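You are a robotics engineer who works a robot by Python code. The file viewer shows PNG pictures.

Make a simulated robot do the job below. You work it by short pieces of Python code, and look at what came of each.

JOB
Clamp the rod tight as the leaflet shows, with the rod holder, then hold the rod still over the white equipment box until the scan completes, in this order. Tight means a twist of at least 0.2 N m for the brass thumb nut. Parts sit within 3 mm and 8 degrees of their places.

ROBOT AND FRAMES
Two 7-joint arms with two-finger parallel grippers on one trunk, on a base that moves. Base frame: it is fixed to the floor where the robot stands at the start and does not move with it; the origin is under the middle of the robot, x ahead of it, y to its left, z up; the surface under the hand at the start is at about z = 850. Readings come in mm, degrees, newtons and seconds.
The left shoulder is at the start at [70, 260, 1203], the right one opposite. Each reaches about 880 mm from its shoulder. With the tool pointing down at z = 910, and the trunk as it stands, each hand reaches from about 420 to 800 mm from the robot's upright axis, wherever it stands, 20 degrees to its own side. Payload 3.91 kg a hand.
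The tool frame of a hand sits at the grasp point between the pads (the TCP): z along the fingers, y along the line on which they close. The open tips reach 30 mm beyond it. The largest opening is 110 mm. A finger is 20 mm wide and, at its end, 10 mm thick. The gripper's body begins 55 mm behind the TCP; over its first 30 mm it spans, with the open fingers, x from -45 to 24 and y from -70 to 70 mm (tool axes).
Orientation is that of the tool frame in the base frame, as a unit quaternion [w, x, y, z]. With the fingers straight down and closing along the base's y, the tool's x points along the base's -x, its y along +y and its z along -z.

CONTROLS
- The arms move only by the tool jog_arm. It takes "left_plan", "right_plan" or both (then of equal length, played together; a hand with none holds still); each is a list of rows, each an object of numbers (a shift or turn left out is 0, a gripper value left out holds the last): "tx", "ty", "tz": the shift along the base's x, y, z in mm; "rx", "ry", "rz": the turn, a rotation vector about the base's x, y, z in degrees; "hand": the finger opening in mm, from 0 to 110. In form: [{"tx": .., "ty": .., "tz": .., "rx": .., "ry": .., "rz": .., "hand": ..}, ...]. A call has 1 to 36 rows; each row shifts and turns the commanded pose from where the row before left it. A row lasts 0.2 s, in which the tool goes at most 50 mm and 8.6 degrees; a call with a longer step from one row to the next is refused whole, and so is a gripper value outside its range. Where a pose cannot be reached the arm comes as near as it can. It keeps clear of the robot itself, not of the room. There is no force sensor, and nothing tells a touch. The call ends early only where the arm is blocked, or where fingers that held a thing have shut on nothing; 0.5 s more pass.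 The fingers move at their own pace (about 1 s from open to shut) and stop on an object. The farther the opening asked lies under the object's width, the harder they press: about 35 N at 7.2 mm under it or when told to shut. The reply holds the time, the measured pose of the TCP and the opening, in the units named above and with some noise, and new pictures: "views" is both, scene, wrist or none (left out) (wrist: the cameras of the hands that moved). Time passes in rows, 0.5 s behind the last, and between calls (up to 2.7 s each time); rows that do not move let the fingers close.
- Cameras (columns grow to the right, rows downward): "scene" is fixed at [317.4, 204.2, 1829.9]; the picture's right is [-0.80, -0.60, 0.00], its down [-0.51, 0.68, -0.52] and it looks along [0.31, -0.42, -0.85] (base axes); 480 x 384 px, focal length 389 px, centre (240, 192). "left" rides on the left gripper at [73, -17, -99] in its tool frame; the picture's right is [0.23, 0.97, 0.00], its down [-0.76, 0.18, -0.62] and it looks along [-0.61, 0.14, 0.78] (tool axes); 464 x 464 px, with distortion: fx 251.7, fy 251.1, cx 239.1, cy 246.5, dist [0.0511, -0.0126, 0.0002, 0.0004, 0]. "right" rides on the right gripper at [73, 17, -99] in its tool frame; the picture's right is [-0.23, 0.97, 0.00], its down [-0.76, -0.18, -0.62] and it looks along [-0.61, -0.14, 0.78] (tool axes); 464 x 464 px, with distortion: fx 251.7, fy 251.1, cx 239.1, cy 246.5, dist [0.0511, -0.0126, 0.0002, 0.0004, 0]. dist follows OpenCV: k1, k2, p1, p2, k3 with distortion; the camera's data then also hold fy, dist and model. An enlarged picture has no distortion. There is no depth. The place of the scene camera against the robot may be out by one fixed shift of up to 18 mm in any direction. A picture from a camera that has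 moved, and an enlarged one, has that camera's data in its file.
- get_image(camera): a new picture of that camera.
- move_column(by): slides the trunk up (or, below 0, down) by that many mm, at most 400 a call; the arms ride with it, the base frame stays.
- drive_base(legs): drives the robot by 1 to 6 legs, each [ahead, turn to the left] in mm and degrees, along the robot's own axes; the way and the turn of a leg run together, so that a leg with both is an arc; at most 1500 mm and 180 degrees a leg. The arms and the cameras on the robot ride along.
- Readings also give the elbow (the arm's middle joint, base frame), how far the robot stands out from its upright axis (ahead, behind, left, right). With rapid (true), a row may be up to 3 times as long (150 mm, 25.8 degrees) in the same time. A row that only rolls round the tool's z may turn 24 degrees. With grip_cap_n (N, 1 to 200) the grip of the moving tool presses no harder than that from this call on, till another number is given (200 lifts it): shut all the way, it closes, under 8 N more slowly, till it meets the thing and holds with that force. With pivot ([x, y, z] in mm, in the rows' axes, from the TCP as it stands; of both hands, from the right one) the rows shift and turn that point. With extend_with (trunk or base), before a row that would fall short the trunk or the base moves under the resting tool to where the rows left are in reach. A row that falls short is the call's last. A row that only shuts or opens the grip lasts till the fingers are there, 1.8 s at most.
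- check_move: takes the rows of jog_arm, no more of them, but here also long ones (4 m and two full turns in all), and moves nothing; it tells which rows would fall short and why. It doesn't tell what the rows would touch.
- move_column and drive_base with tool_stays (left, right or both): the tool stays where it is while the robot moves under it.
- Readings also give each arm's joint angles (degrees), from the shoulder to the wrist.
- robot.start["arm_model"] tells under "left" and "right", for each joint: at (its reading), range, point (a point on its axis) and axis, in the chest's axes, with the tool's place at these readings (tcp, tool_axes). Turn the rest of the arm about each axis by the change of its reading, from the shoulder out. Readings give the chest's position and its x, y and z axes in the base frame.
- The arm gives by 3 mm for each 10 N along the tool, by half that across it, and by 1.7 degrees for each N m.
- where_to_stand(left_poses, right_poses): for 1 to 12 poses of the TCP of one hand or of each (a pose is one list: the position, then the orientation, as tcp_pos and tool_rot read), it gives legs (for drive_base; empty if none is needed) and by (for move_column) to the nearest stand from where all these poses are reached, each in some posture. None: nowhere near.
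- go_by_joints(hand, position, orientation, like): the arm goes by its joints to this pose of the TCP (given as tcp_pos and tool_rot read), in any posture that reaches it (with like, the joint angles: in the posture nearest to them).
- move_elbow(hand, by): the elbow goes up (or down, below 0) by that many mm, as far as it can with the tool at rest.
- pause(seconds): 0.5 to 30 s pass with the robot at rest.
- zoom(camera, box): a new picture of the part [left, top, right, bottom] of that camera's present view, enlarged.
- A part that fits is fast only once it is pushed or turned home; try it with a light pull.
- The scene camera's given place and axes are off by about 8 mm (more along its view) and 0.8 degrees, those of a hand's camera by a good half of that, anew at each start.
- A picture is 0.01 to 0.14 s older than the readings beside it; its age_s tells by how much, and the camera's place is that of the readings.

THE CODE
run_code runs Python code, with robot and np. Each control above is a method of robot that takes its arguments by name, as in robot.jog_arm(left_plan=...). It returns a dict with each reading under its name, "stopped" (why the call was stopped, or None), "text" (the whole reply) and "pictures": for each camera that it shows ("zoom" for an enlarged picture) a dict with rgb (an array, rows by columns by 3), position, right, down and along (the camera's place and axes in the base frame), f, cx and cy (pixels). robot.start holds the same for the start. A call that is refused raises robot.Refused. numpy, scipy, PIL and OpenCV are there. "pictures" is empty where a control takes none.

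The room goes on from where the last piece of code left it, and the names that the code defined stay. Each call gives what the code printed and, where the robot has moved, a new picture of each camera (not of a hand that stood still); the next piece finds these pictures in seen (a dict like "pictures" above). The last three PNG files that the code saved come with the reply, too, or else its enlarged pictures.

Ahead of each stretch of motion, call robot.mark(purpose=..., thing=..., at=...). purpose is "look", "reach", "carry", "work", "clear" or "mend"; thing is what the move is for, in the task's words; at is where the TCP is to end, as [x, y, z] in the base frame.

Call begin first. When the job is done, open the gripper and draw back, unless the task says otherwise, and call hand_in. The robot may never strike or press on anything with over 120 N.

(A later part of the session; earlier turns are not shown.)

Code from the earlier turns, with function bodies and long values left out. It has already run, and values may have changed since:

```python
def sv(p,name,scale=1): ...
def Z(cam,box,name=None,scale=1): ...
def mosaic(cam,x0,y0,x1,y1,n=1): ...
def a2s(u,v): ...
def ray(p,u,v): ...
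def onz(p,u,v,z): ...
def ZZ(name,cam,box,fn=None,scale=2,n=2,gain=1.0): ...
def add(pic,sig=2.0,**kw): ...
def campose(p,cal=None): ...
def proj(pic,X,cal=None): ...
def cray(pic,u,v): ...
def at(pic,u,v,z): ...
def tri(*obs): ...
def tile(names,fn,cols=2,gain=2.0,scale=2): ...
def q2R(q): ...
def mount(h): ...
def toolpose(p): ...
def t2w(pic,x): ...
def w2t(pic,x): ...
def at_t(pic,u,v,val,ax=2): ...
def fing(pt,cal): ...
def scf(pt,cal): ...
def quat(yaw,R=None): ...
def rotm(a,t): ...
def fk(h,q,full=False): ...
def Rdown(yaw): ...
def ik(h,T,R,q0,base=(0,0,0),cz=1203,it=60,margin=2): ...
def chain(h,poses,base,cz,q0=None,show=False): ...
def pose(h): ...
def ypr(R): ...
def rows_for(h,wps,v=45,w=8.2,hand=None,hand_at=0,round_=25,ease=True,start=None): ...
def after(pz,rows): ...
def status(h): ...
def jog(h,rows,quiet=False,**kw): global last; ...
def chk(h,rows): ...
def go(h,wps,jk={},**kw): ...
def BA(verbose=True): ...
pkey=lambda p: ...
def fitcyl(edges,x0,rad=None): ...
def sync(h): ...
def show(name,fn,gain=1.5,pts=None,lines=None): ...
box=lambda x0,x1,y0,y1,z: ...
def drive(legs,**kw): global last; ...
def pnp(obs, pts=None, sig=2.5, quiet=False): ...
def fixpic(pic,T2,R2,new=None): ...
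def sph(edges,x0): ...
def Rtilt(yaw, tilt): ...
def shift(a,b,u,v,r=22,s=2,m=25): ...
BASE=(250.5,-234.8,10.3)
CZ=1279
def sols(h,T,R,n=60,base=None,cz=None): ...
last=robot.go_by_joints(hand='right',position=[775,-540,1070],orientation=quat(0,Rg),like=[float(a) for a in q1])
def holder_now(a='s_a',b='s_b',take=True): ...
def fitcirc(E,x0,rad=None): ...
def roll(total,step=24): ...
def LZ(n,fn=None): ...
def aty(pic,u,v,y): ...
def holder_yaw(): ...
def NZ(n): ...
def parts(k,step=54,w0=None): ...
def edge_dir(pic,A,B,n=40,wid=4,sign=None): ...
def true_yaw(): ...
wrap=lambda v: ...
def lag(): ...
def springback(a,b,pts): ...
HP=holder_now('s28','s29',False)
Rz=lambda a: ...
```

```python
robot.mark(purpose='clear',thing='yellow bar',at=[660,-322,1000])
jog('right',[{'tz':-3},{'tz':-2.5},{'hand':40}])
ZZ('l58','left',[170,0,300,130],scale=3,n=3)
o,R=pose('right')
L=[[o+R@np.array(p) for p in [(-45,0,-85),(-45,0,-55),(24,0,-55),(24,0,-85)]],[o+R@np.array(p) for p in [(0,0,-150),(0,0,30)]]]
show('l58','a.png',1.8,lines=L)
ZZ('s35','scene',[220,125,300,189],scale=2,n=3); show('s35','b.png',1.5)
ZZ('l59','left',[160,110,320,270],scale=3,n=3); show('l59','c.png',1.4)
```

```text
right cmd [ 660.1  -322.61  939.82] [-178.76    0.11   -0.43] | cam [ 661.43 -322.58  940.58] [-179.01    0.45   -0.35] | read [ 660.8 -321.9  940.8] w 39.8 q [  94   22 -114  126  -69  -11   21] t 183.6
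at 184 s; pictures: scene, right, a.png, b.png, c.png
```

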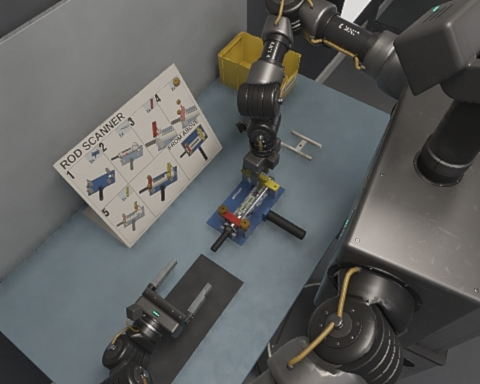

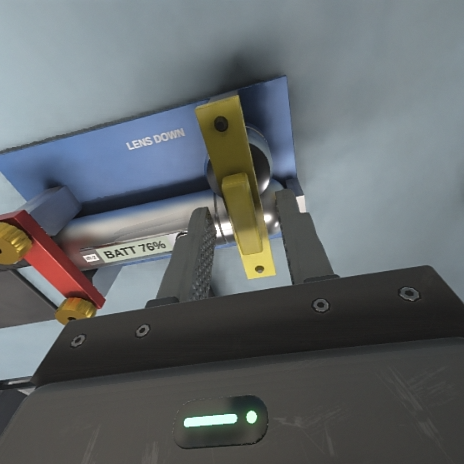

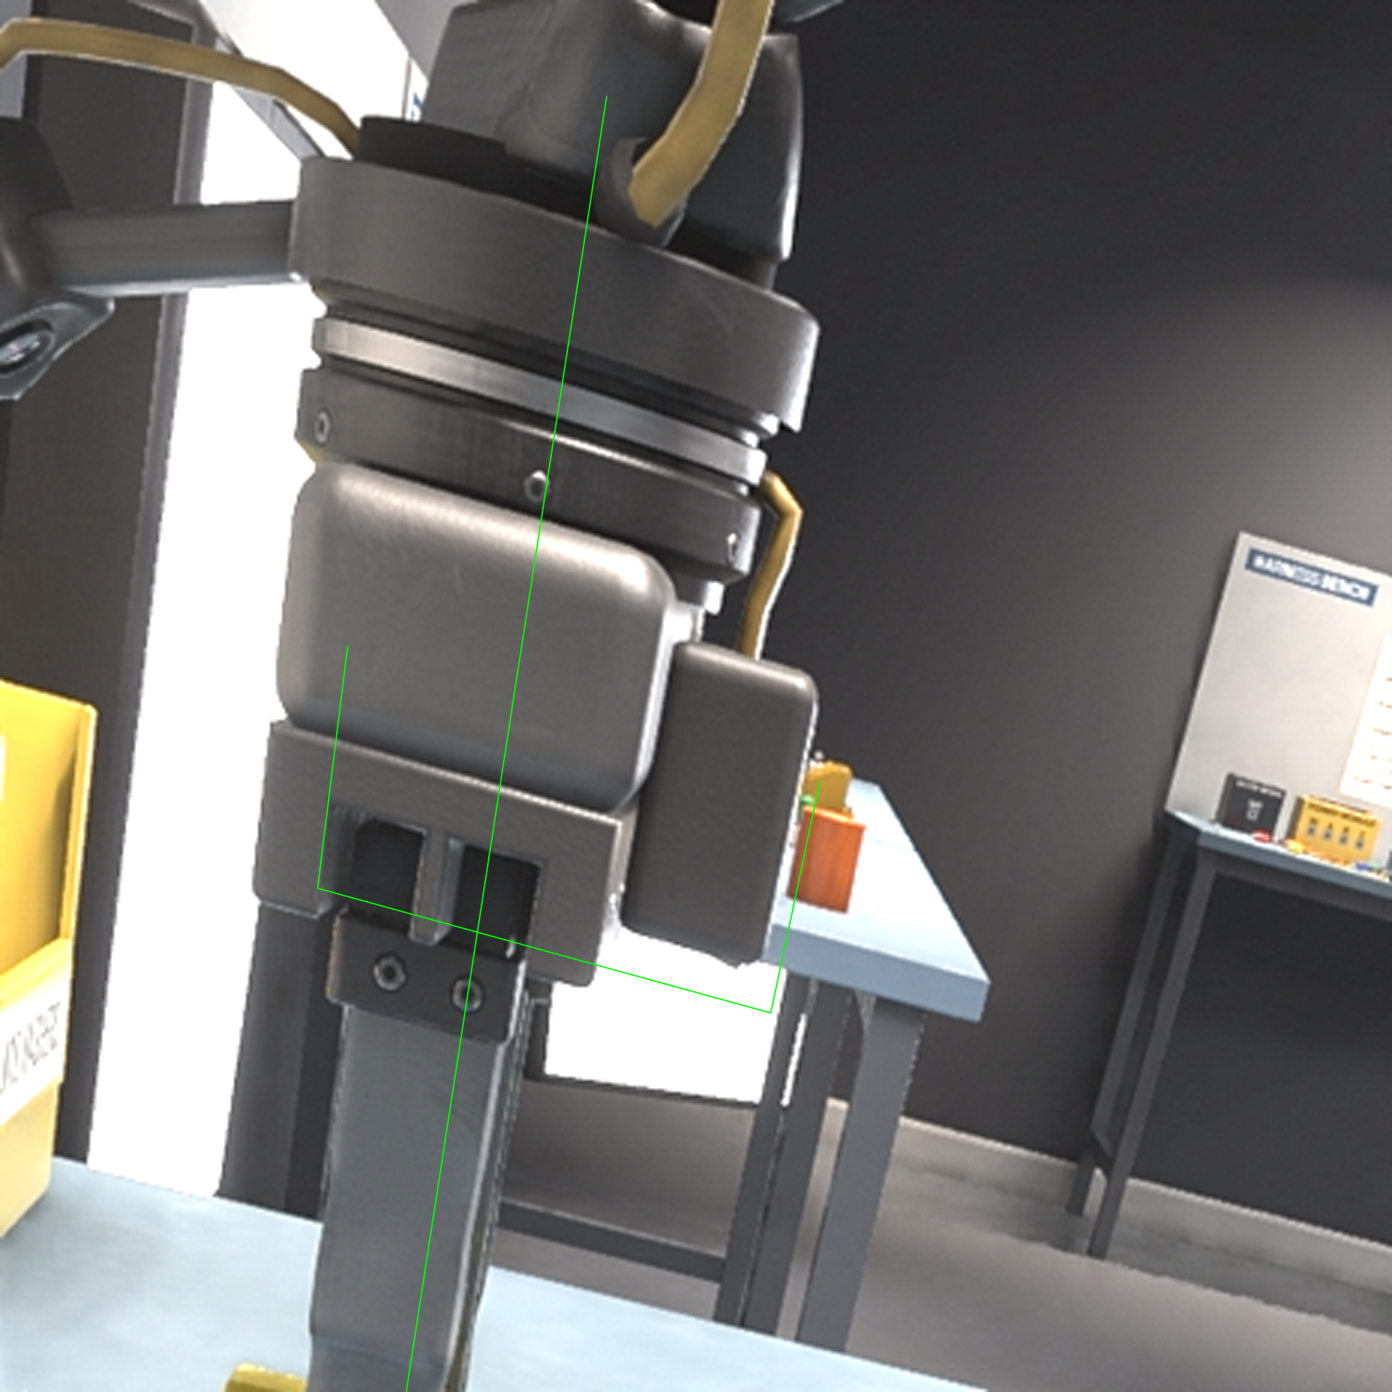

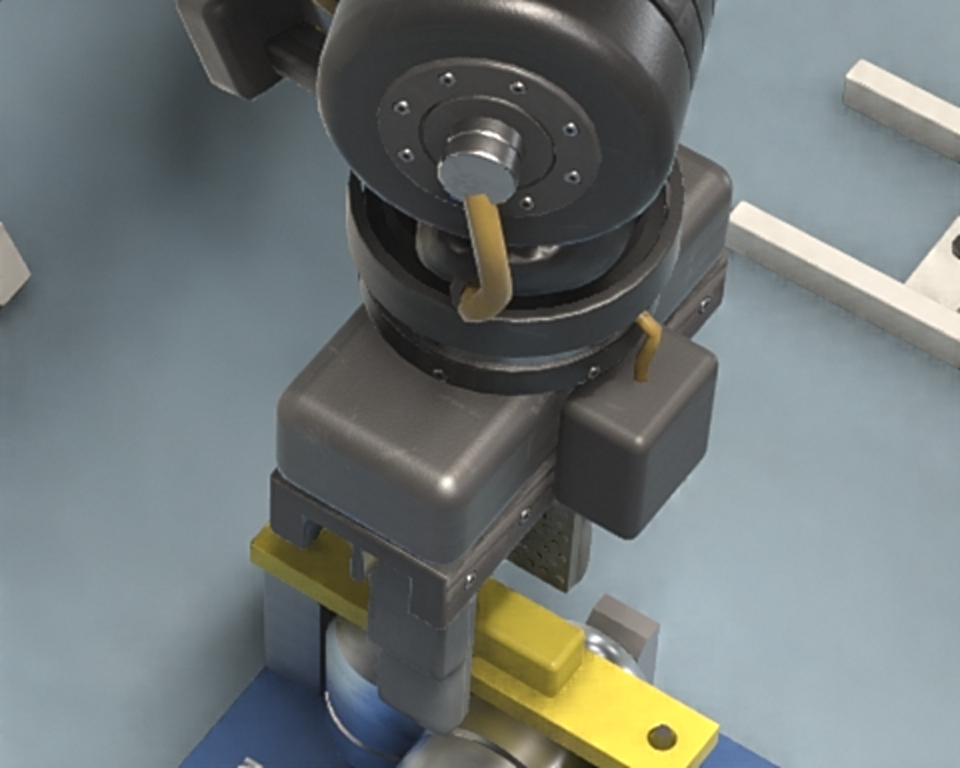

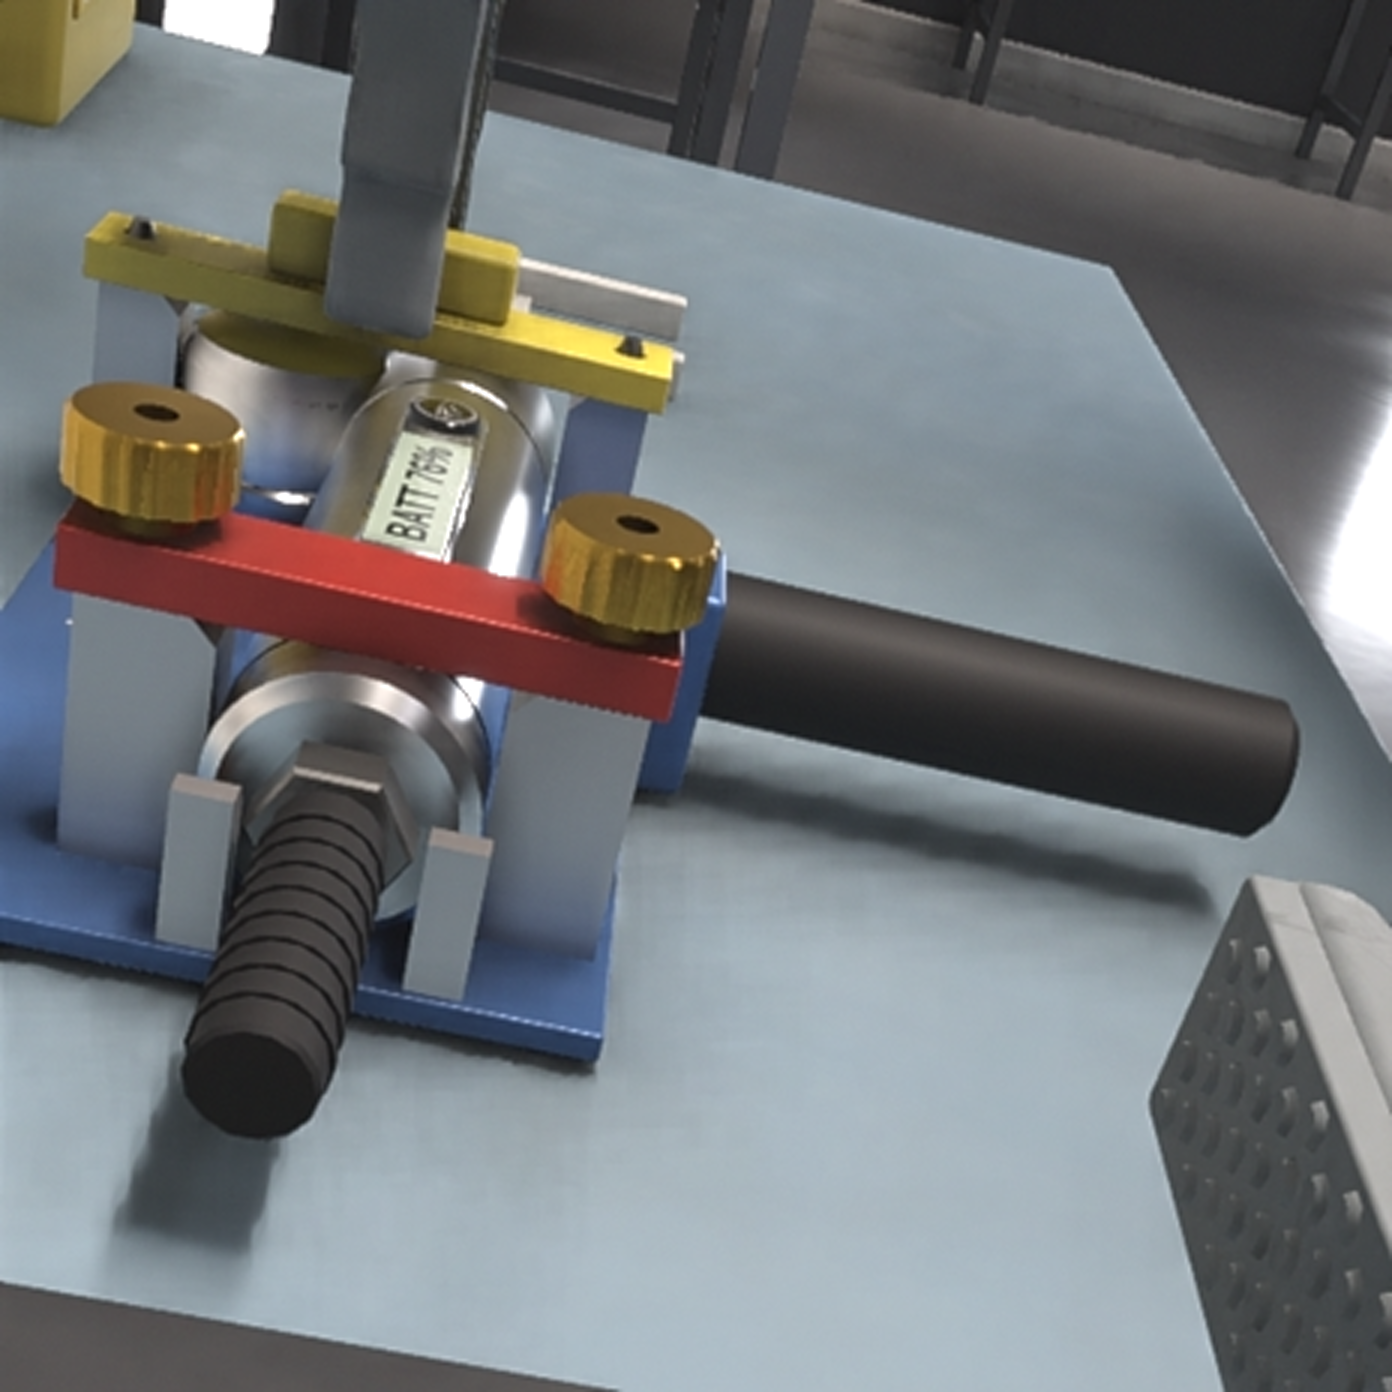

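```python
for uv in [(730,572),(1280,701),(703,715),(1245,835),(1298,750)]:
    print(uv, aty('l59',*uv,-253.5))
ZZ('s36','scene',[250,195,330,259],scale=2,n=3); show('s36','a.png',1.5,pts=[HP[k] for k in ['bFH','bNH','bNT','bFT']])
print({k:v for k,v in last.items() if k not in('pictures','text')})
am=robot.start['arm_model']['right']; print(am)
print(BASE,CZ)
```

```text
(730, 572) [ 587.76 -253.5   897.27]
(1280, 701) [ 478.26 -253.5   897.6 ]
(703, 715) [ 586.11 -253.5   867.95]
(1245, 835) [ 474.21 -253.5   868.97]
(1298, 750) [ 471.   -253.5   888.83]
{'stopped': None, 'time': 183.6, 'left_tcp_pos': [609.5, 49.4, 972.2], 'left_tool_rot': [0.5, 0.502, -0.48, 0.517], 'left_gripper_width': 90.3, 'left_joint angles': [55.6, 59.4, -100.0, 97.8, 2.0, 59.2, -131.3], 'left_elbow': [392.7, 372.3, 1152.2], 'right_tcp_pos': [660.8, -321.9, 940.8], 'right_tool_rot': [-0.004, 1.0, 0.009, 0.002], 'right_gripper_width': 39.8, 'right_joint angles': [93.6, 21.7, -113.9, 126.5, -69.4, -10.9, 21.4], 'right_elbow': [742.9, -523.1, 1291.8], "right joints allow a turn about the tool's z of": [150.0, -190.0], 'trunk travel left (down, up)': [-791.0, 149.0], 'robot x, y, heading': [250.4, -234.3, 10.6], 'stands out': [497.0, 284.0, 644.0, 446.0], 'chest position': [250.3, -233.8, 1282.4], 'chest axes': [[0.984, 0.1781, -0.0003], [-0.1781, 0.984, 0.0], [0.0003, 0.0, 1.0]]}
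{'at': [-17.4, 133.32, 23.0, 120.2, -66.23, 34.32, 143.29], 'range': [[-66.0, 170.0], [-23.0, 147.0], [-147.0, 147.0], [2.0, 144.0], [-84.0, 84.0], [-115.0, 115.0], [-172.0, 172.0]], 'point': [[69.8, -187.5, 0.1], [69.8, -259.9, 0.1], [93.1, -342.5, 74.5], [177.3, -526.8, 247.8], [367.1, -403.4, 188.1], [402.1, -429.6, 124.1], [402.2, -429.6, 69.1]], 'axis': [[0.0, -1.0, 0.0002], [-0.9543, 0.0001, 0.2988], [0.205, -0.7274, 0.6549], [-0.1728, 0.6317, 0.7557], [0.6619, -0.4938, 0.564], [0.598, 0.8015, 0.0], [0.0003, -0.0002, -1.0]], 'slides': [False, False, False, False, False, False, False], 'tcp': [402.2, -429.6, -65.9], 'tool_axes': [[-1.0, 0.0003, -0.0003], [0.0003, 1.0, -0.0002], [0.0003, -0.0002, -1.0]]}
(250.5, -234.8, 10.3) 1279
at 184 s; pictures: a.png
```

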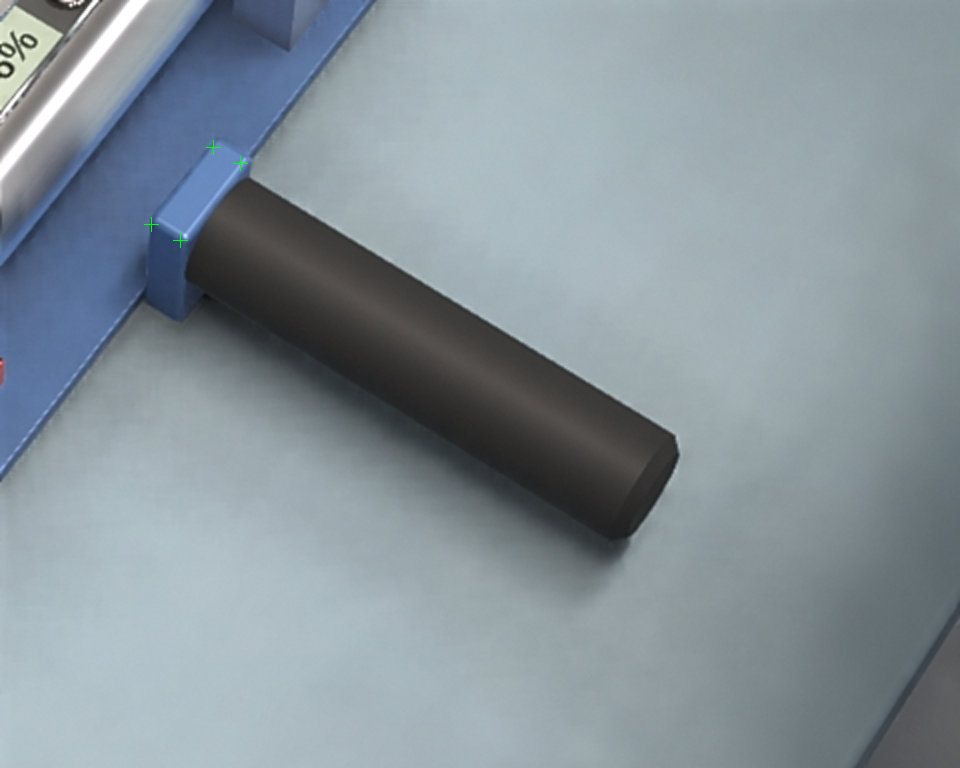

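```python
for nm,uv in [('qF',(142,221)),('qN',(632,339)),('plNT',(600,1036))]:
    print(nm, proj('l59',HP[nm])-uv, aty('l59',*uv,HP[nm][1])-HP[nm])
d=np.array([6,18.5])
print('block',tri(('l59',722+d[0],602+d[1]),('s36',185,236)))
for z in [872,876,880]:
    print(z,at('s36',217.5,228,z),at('s36',645,486.5,z),at('s36',654,494,z))
for y in [-252,-250]:
    print(y,aty('l59',716.5+d[0],643.5+d[1],y),aty('l59',1262.5+d[0],768+d[1],y-2))
o1,d1=cray('s36',248,178);o2,d2=cray('s36',187,278);print(np.linalg.norm(d1-d2)*np.linalg.norm(at('s36',217.5,228,879)-o1))
q=np.array(last['right_joint angles'])
for back in [0,120,180,240]:
    b=(BASE[0]-back*np.cos(np.radians(10.3)),BASE[1]-back*np.sin(np.radians(10.3)),10.3)
    qq=q.copy()
    T0=np.array([660-back*.984,-322-back*.179,1000]);T1=np.array([563,-251,887])
    for s in np.linspace(0,1,12):
        qq,e=ik('right',T0+(T1-T0)*s,Rtilt(181,49*s),qq,b,CZ)
    print(back,np.round(qq),e,np.round(fk('right',qq,True)[2][3:]))
```

```text
qF [ 8.49 20.74] [2.06 0.   3.54]
qN [ 7.39 21.21] [2.44 0.   3.77]
plNT [ 7.56 27.51] [2.21 0.   4.66]
block (array([ 586.81, -240.72,  892.91]), [0.02, 0.02])
872 [ 587.8  -256.92  872.  ] [ 473.36 -259.32  872.  ] [ 470.76 -258.94  872.  ]
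876 [ 586.7  -254.98  876.  ] [ 472.74 -257.37  876.  ] [ 470.16 -256.99  876.  ]
880 [ 585.6  -253.04  880.  ] [ 472.12 -255.42  880.  ] [ 469.55 -255.04  880.  ]
-252 [ 585.07 -252.    880.15] [ 473.47 -254.    879.9 ]
-250 [ 585.22 -250.    880.98] [ 474.17 -252.    880.72]
26.929409165972856
0 [  89.  -21. -138.  130.  -82.  -42.   78.] 86.0907254902678 [[ 415. -105.  -31.]
 [ 246.  -26. -172.]
 [ 256.  -76. -230.]
 [ 282.  -77. -279.]]
120 [  90.  -21. -142.  117.  -82.  -45.   70.] 29.912009974006615 [[ 416. -107.  -22.]
 [ 297.   -9. -198.]
 [ 312.  -62. -252.]
 [ 349.  -66. -293.]]
180 [  90.  -21. -144.  108.  -82.  -46.   65.] 1.9832294589184365 [[ 416. -107.  -27.]
 [ 328.    4. -213.]
 [ 345.  -50. -266.]
 [ 386.  -56. -303.]]
240 [  85.   -7. -130.   97.  -80.  -53.   38.] 0.00914508702552552 [[ 439. -190.  -53.]
 [ 406.  -11. -200.]
 [ 403.  -49. -267.]
 [ 444.  -55. -303.]]
at 184 s; pictures: none, as the robot has not moved
```

```python
def arc(b,legs):
    x,y,h=b
    for a,t in legs:
        if abs(t)<1e-6: x+=a*np.cos(np.radians(h));y+=a*np.sin(np.radians(h))
        else:
            r=a/np.radians(t);x+=r*(np.sin(np.radians(h+t))-np.sin(np.radians(h)));y-=r*(np.cos(np.radians(h+t))-np.cos(np.radians(h)));h+=t
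    return (x,y,h)
for legs in [[[-260,0]],[[-260,-10]],[[-300,0]]]:
    b=arc(BASE,legs);print(legs,np.round(b))
    S=sols('right',[563,-253.4,887],Rtilt(181.1,49),n=40,base=b)
    for s in S[::2]: print('  ',np.round(s).astype(int),np.round(fk('right',s,True)[2][3]))
```

```text
[[-260, 0]] [  -5. -281.   10.]
   [ 12 -20 -29  96  67 -47 142] [ 167. -116. -338.]
   [ 12 -20 -29  96  67 -47 142] [ 167. -116. -338.]
   [ 12 -20 -29  96  67 -47 142] [ 167. -116. -338.]
   [ 12 -20 -29  96  67 -47 142] [ 167. -116. -338.]
   [ 12 -20 -30  96  67 -47 142] [ 167. -117. -338.]
   [ 46  18 -76 100 -24 -89 -73] [ 343. -346. -250.]
   [ 47  19 -83 101   2 -89 -93] [ 343. -351. -247.]
   [  48   18  -87  100   18  -89 -104] [ 344. -349. -247.]
   [ 48  11 -68  94 -78 -89 -28] [ 359. -304. -243.]
   [ 48  11 -68  93 -79 -89 -27] [ 359. -303. -242.]
   [  79    0 -117   93  -81  -60   23] [ 438. -235.  -87.]
   [  84   -4 -127   94  -75  -54   29] [ 442. -209.  -56.]
[[-260, -10]] [  -8. -259.    0.]
   [ 14 -20 -37  89  61 -50 149] [ 180. -113. -332.]
   [ 14 -20 -37  89  61 -50 149] [ 180. -113. -332.]
   [ 14 -20 -37  89  61 -50 150] [ 181. -114. -332.]
   [ 18 -15 -44  88  64 -55 156] [ 200. -141. -336.]
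   [  37    3  -78   89   59  -77 -161] [ 301. -249. -301.]
   [ 50  11 -81  93 -20 -82 -80] [ 362. -299. -239.]
   [ 51  10 -81  93 -29 -82 -71] [ 368. -295. -232.]
   [ 54   9 -82  92 -40 -81 -59] [ 377. -289. -221.]
   [  71    1 -103   87  -67  -67  -11] [ 426. -236. -129.]
   [  86  -11 -130   89  -61  -51   14] [ 435. -165.  -43.]
[[-300, 0]] [ -45. -288.   10.]
   [ 23  -8 -44  87  68 -59 162] [ 234. -183. -334.]
   [  41   11  -78   90   51  -81 -145] [ 320. -303. -282.]
   [  43   14  -79   92   36  -83 -130] [ 329. -320. -270.]
   [  44   15  -79   92   27  -83 -121] [ 333. -327. -265.]
   [ 47  17 -76  93  -8 -84 -90] [ 347. -339. -247.]
   [ 50  16 -75  92 -29 -83 -70] [ 359. -335. -234.]
   [ 50  16 -75  92 -32 -83 -67] [ 361. -334. -232.]
   [ 58  12 -81  88 -61 -78 -33] [ 392. -312. -193.]
   [  81    1 -120   87  -67  -56    9] [ 442. -242.  -72.]
   [  86   -3 -130   88  -63  -50   17] [ 444. -214.  -43.]
   [  93  -12 -144   89  -56  -42   28] [ 438. -166.   -8.]
   [  93  -12 -144   89  -56  -42   28] [ 438. -166.   -8.]
at 184 s; pictures: none, as the robot has not moved
```

```python
robot.mark(purpose='clear',thing='yellow bar',at=[660,-322,990])
go('right',[([660,-322.6,990],None)],hand=56,hand_at=1)
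robot.mark(purpose='reach',thing='rod holder handle',at=[563,-253,887])
drive([[-280,0]])
status('right');status('left')
BASE=tuple(last['robot x, y, heading'])
rows=rows_for('right',[([470,-270,960],Rtilt(181.1,36)),([535,-254,915],Rtilt(181.1,49))])
print(len(rows),chk('right',rows))
```

```text
right cmd [ 660.  -322.6  990. ] [-178.76    0.11   -0.43] | cam [ 661.85 -321.13  990.33] [-179.07    0.43   -0.47] | read [ 660.8 -320.8  989.6] w 56.0 q [ 100   22 -110  131  -71   -4   25] t 184.6
stopped None [-22.7, -285.5, 10.5] 186.9 scene at [ 317.4  204.2 1829.9]
right cmd [ 388.54 -372.52  989.62] [-178.87    0.13   -0.33] | cam [ 388.54 -372.52  989.62] [-178.87    0.13   -0.33] | read [ 387.3 -369.7  989.8] w 56.0 q [ 100   22 -110  130  -72   -4   25] t 186.9
left cmd [336.53   0.93 974.29] [  92.28  -92.07 -132.16] | cam [336.53   0.93 974.29] [  92.28  -92.07 -132.16] | read [336.3   0.5 973. ] w 90.3 q [  56   59 -100   98    2   59 -131] t 186.9
8 True
at 187 s; pictures: scene, right, left
```

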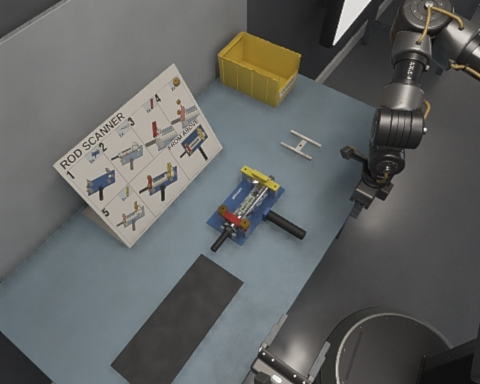

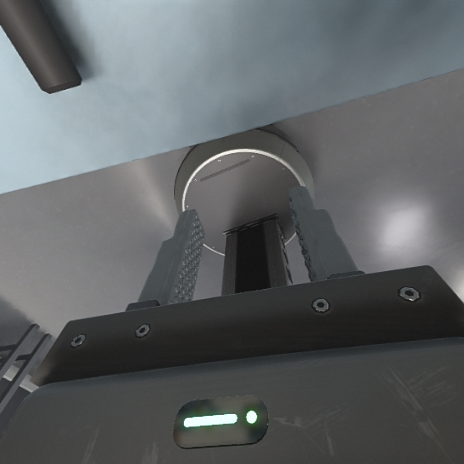

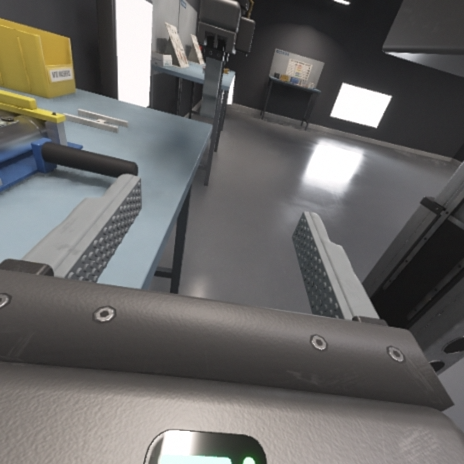

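```python
ZZ('r49','right',[0,300,110,440],'a.png',scale=3,gain=1.8)
for uv in [(20,330),(0,400),(50,335)]:
    p=seen['right']; 
    d=np.array(p['along'])+np.array(p['right'])*(uv[0]-239)/252+np.array(p['down'])*(uv[1]-246)/252
    print(uv,d/np.linalg.norm(d), np.array(p['position'])-d*p['position'][2]/d[2])
ZZ('l60','left',[140,0,240,100],'b.png',scale=2,gain=1.3)
```

```text
(20, 330) [-0.5   0.76 -0.42] [-826.38 1570.43    0.  ]
(0, 400) [-0.58  0.77 -0.27] [-1907.84  2737.67     0.  ]
(50, 335) [-0.55  0.71 -0.43] [-930.87 1393.      0.  ]
at 187 s; pictures: a.png, b.png
```

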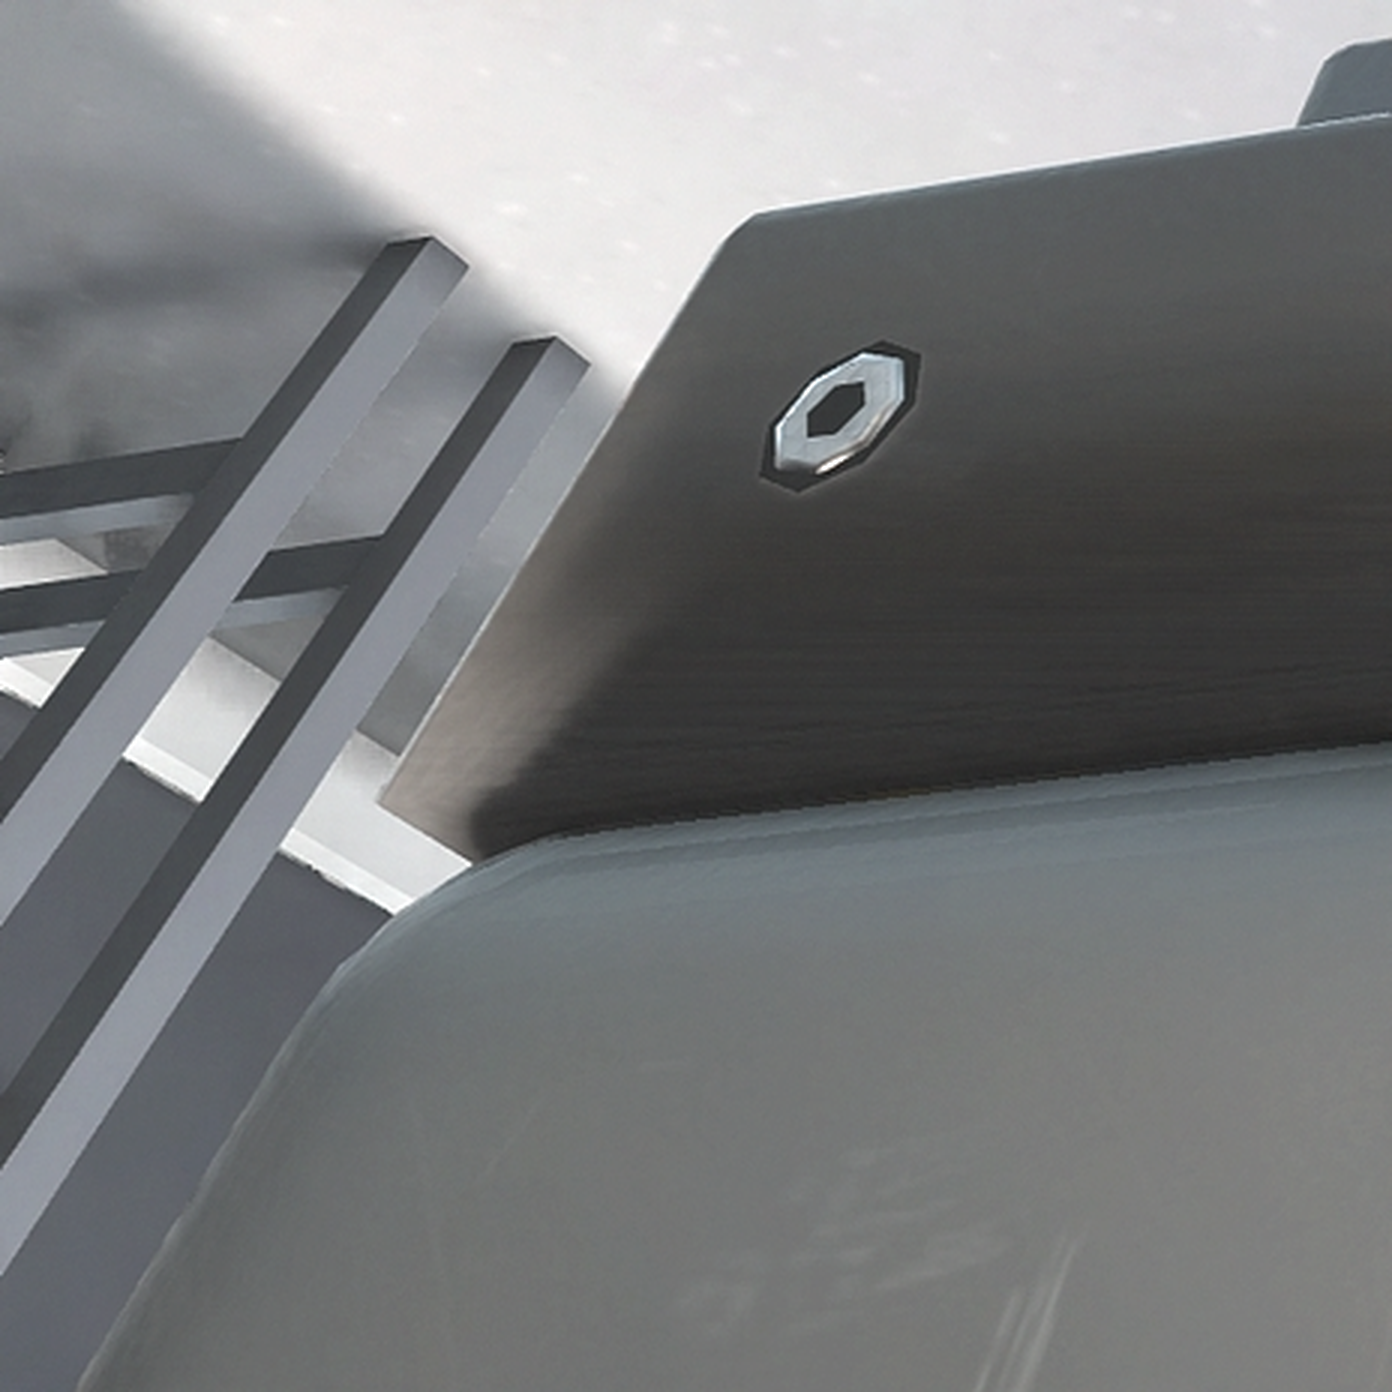

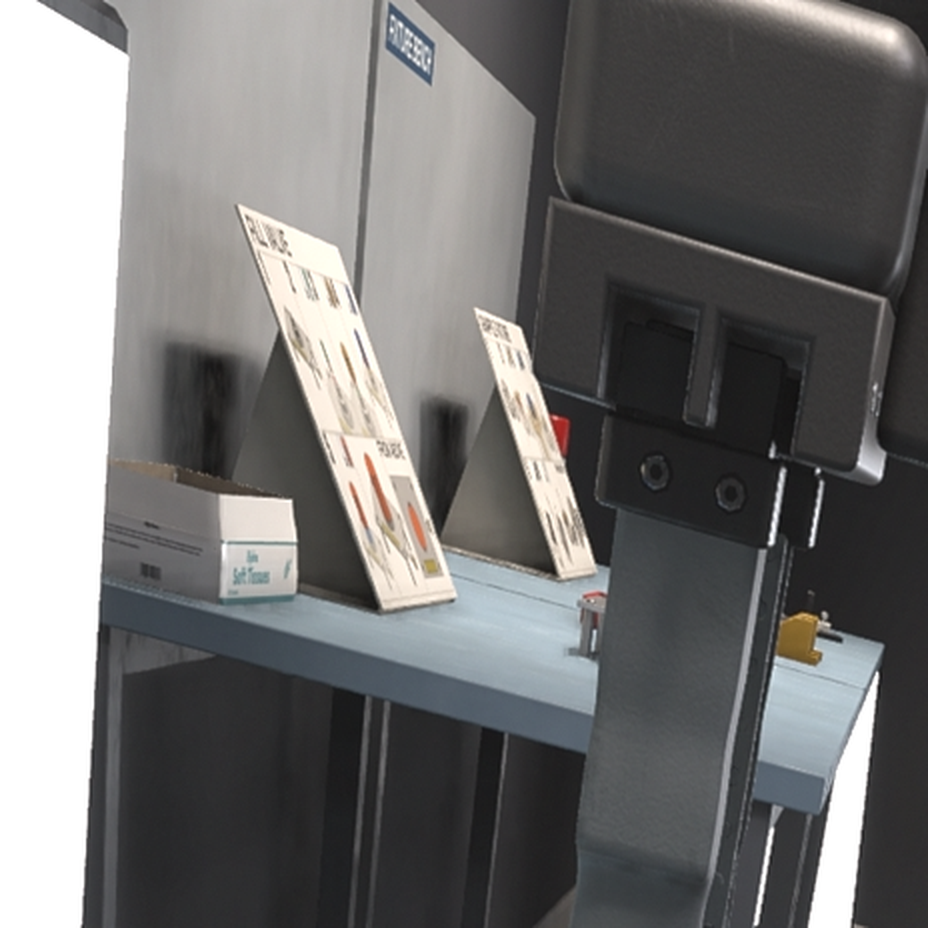

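```python
jog('right',rows)
ZZ('r50','right',[60,0,400,340],scale=3,n=3)
show('r50','a.png',1.3,pts=[HP[k] for k in ['bFH','bNH','bNT','bFT','plNH','plNT','qN']],lines=[[(585.6,-253,880),(470,-255.3,880)]])
ZZ('l61','left',[0,70,170,240],scale=3,n=3);show('l61','b.png',1.4,pts=[HP[k] for k in ['bNT','qN']],lines=[[(585.6,-253,880),(470,-255.3,880)]])
```

```text
right cmd [ 535. -254.  915.] [-178.9     1.27  -48.99] | cam [ 536.73 -252.6   914.65] [-179.07    1.19  -48.83] | read [ 535.8 -253.2  915.8] w 56.0 q [  91   -9 -133   99  -76  -48   39] t 189.1
at 189 s; pictures: scene, right, a.png, b.png
```

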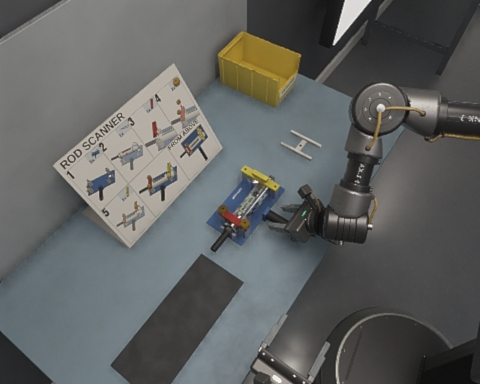

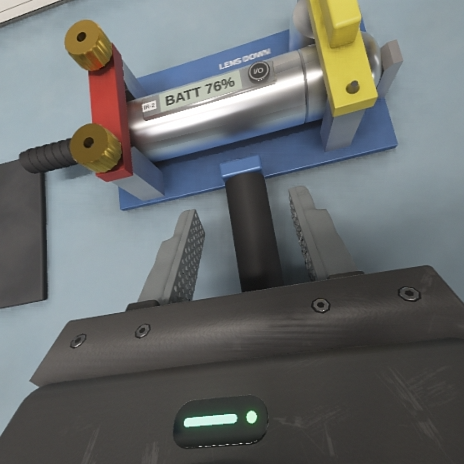

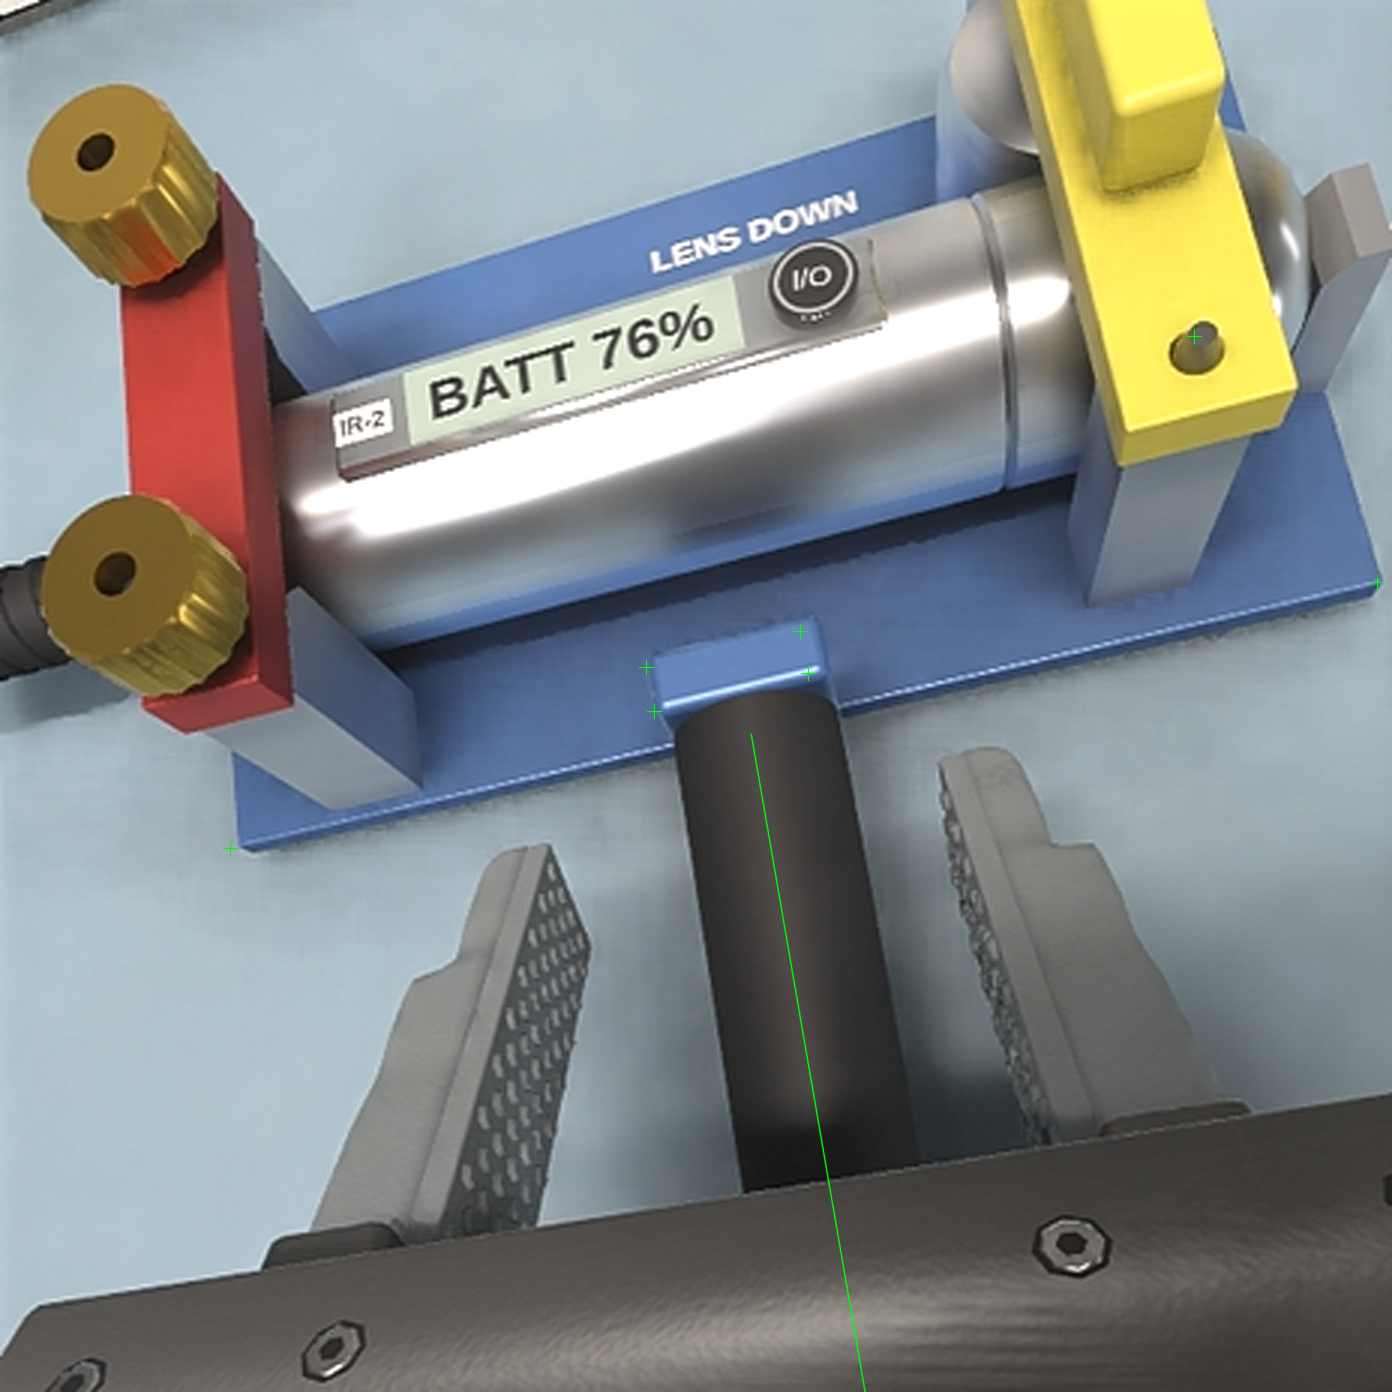

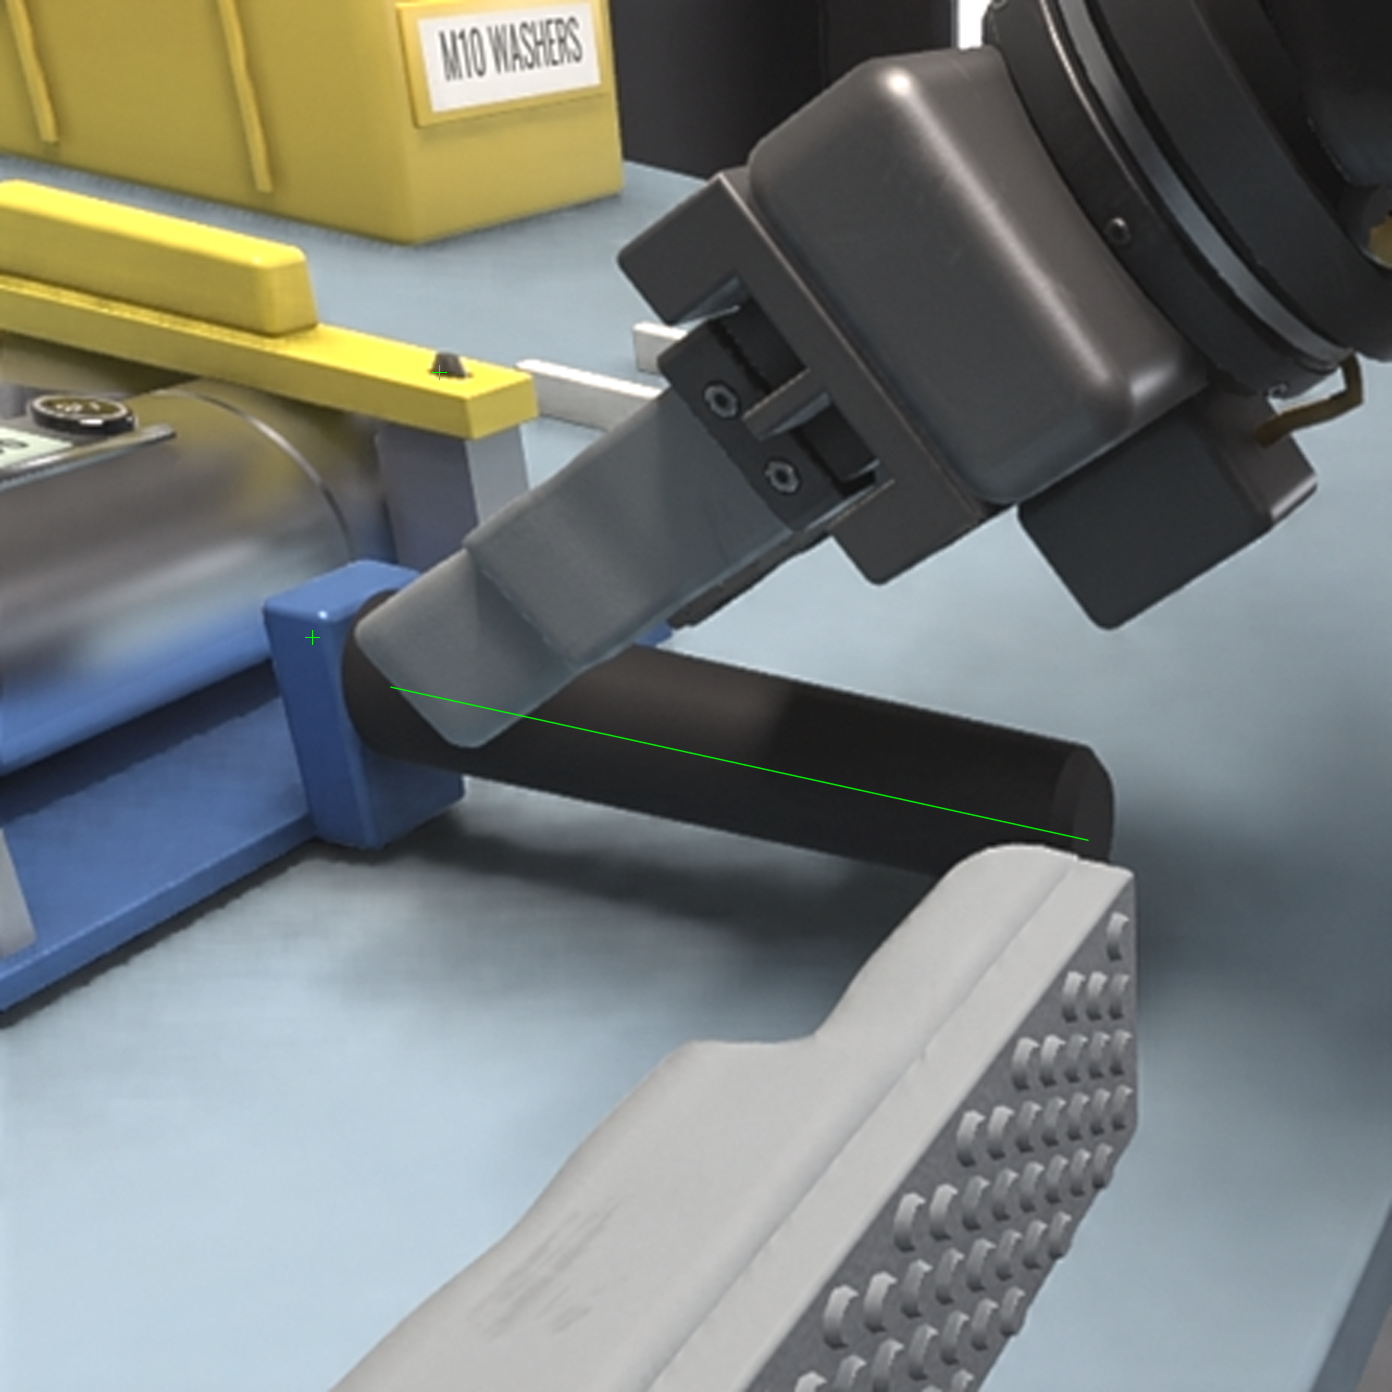

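```python
c=aty('l61',1110,629,-236); print('box corner',c, 'model',t2w('r50',[-45,0,-60]))
# handle top: tangent ray
for uv in [(1070,742),(660,650)]:
    o,d=cray('l61',*uv); X=aty('l61',*uv,-255.5); el=np.arctan2(-d[2],abs(d[1])); print(X, 'axis z',X[2]-13.5/np.cos(el))
print(w2t('r50',at('r50',757,722,880)),w2t('r50',at('r50',832,1177,880)))
print(at('r50',757,722,880),at('r50',832,1177,880))
```

```text
box corner [ 459.15 -236.    924.81] model [ 461.95 -253.83  920.26]
[ 472.93 -255.5   896.95] axis z 882.3255425785408
[ 540.7  -255.5   896.36] axis z 881.721864176558
[ 7.25  2.54 60.93] [-42.22   2.15   4.34]
[ 587.4  -254.24  880.  ] [ 512.24 -255.07  880.  ]
at 189 s; pictures: none, as the robot has not moved
```

```python
robot.mark(purpose='reach',thing='rod holder handle',at=[560,-255.8,888])
rows=rows_for('right',[([560,-255.8,888],None)],v=14)+[{'hand':0}]
jog('right',rows)
ZZ('r51','right',[60,0,400,340],scale=3,n=3);show('r51','a.png',1.2)
ZZ('l62','left',[0,70,170,240],scale=3,n=3);show('l62','b.png',1.4)
```

```text
right cmd [ 560.  -255.8  888. ] [-178.9     1.27  -48.99] | cam [ 559.21 -253.53  889.42] [-178.86    1.41  -48.57] | read [ 558.7 -254.   889. ] w 28.0 q [  87   -6 -132   92  -68  -50   27] t 191.1
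at 191 s; pictures: scene, right, a.png, b.png
```

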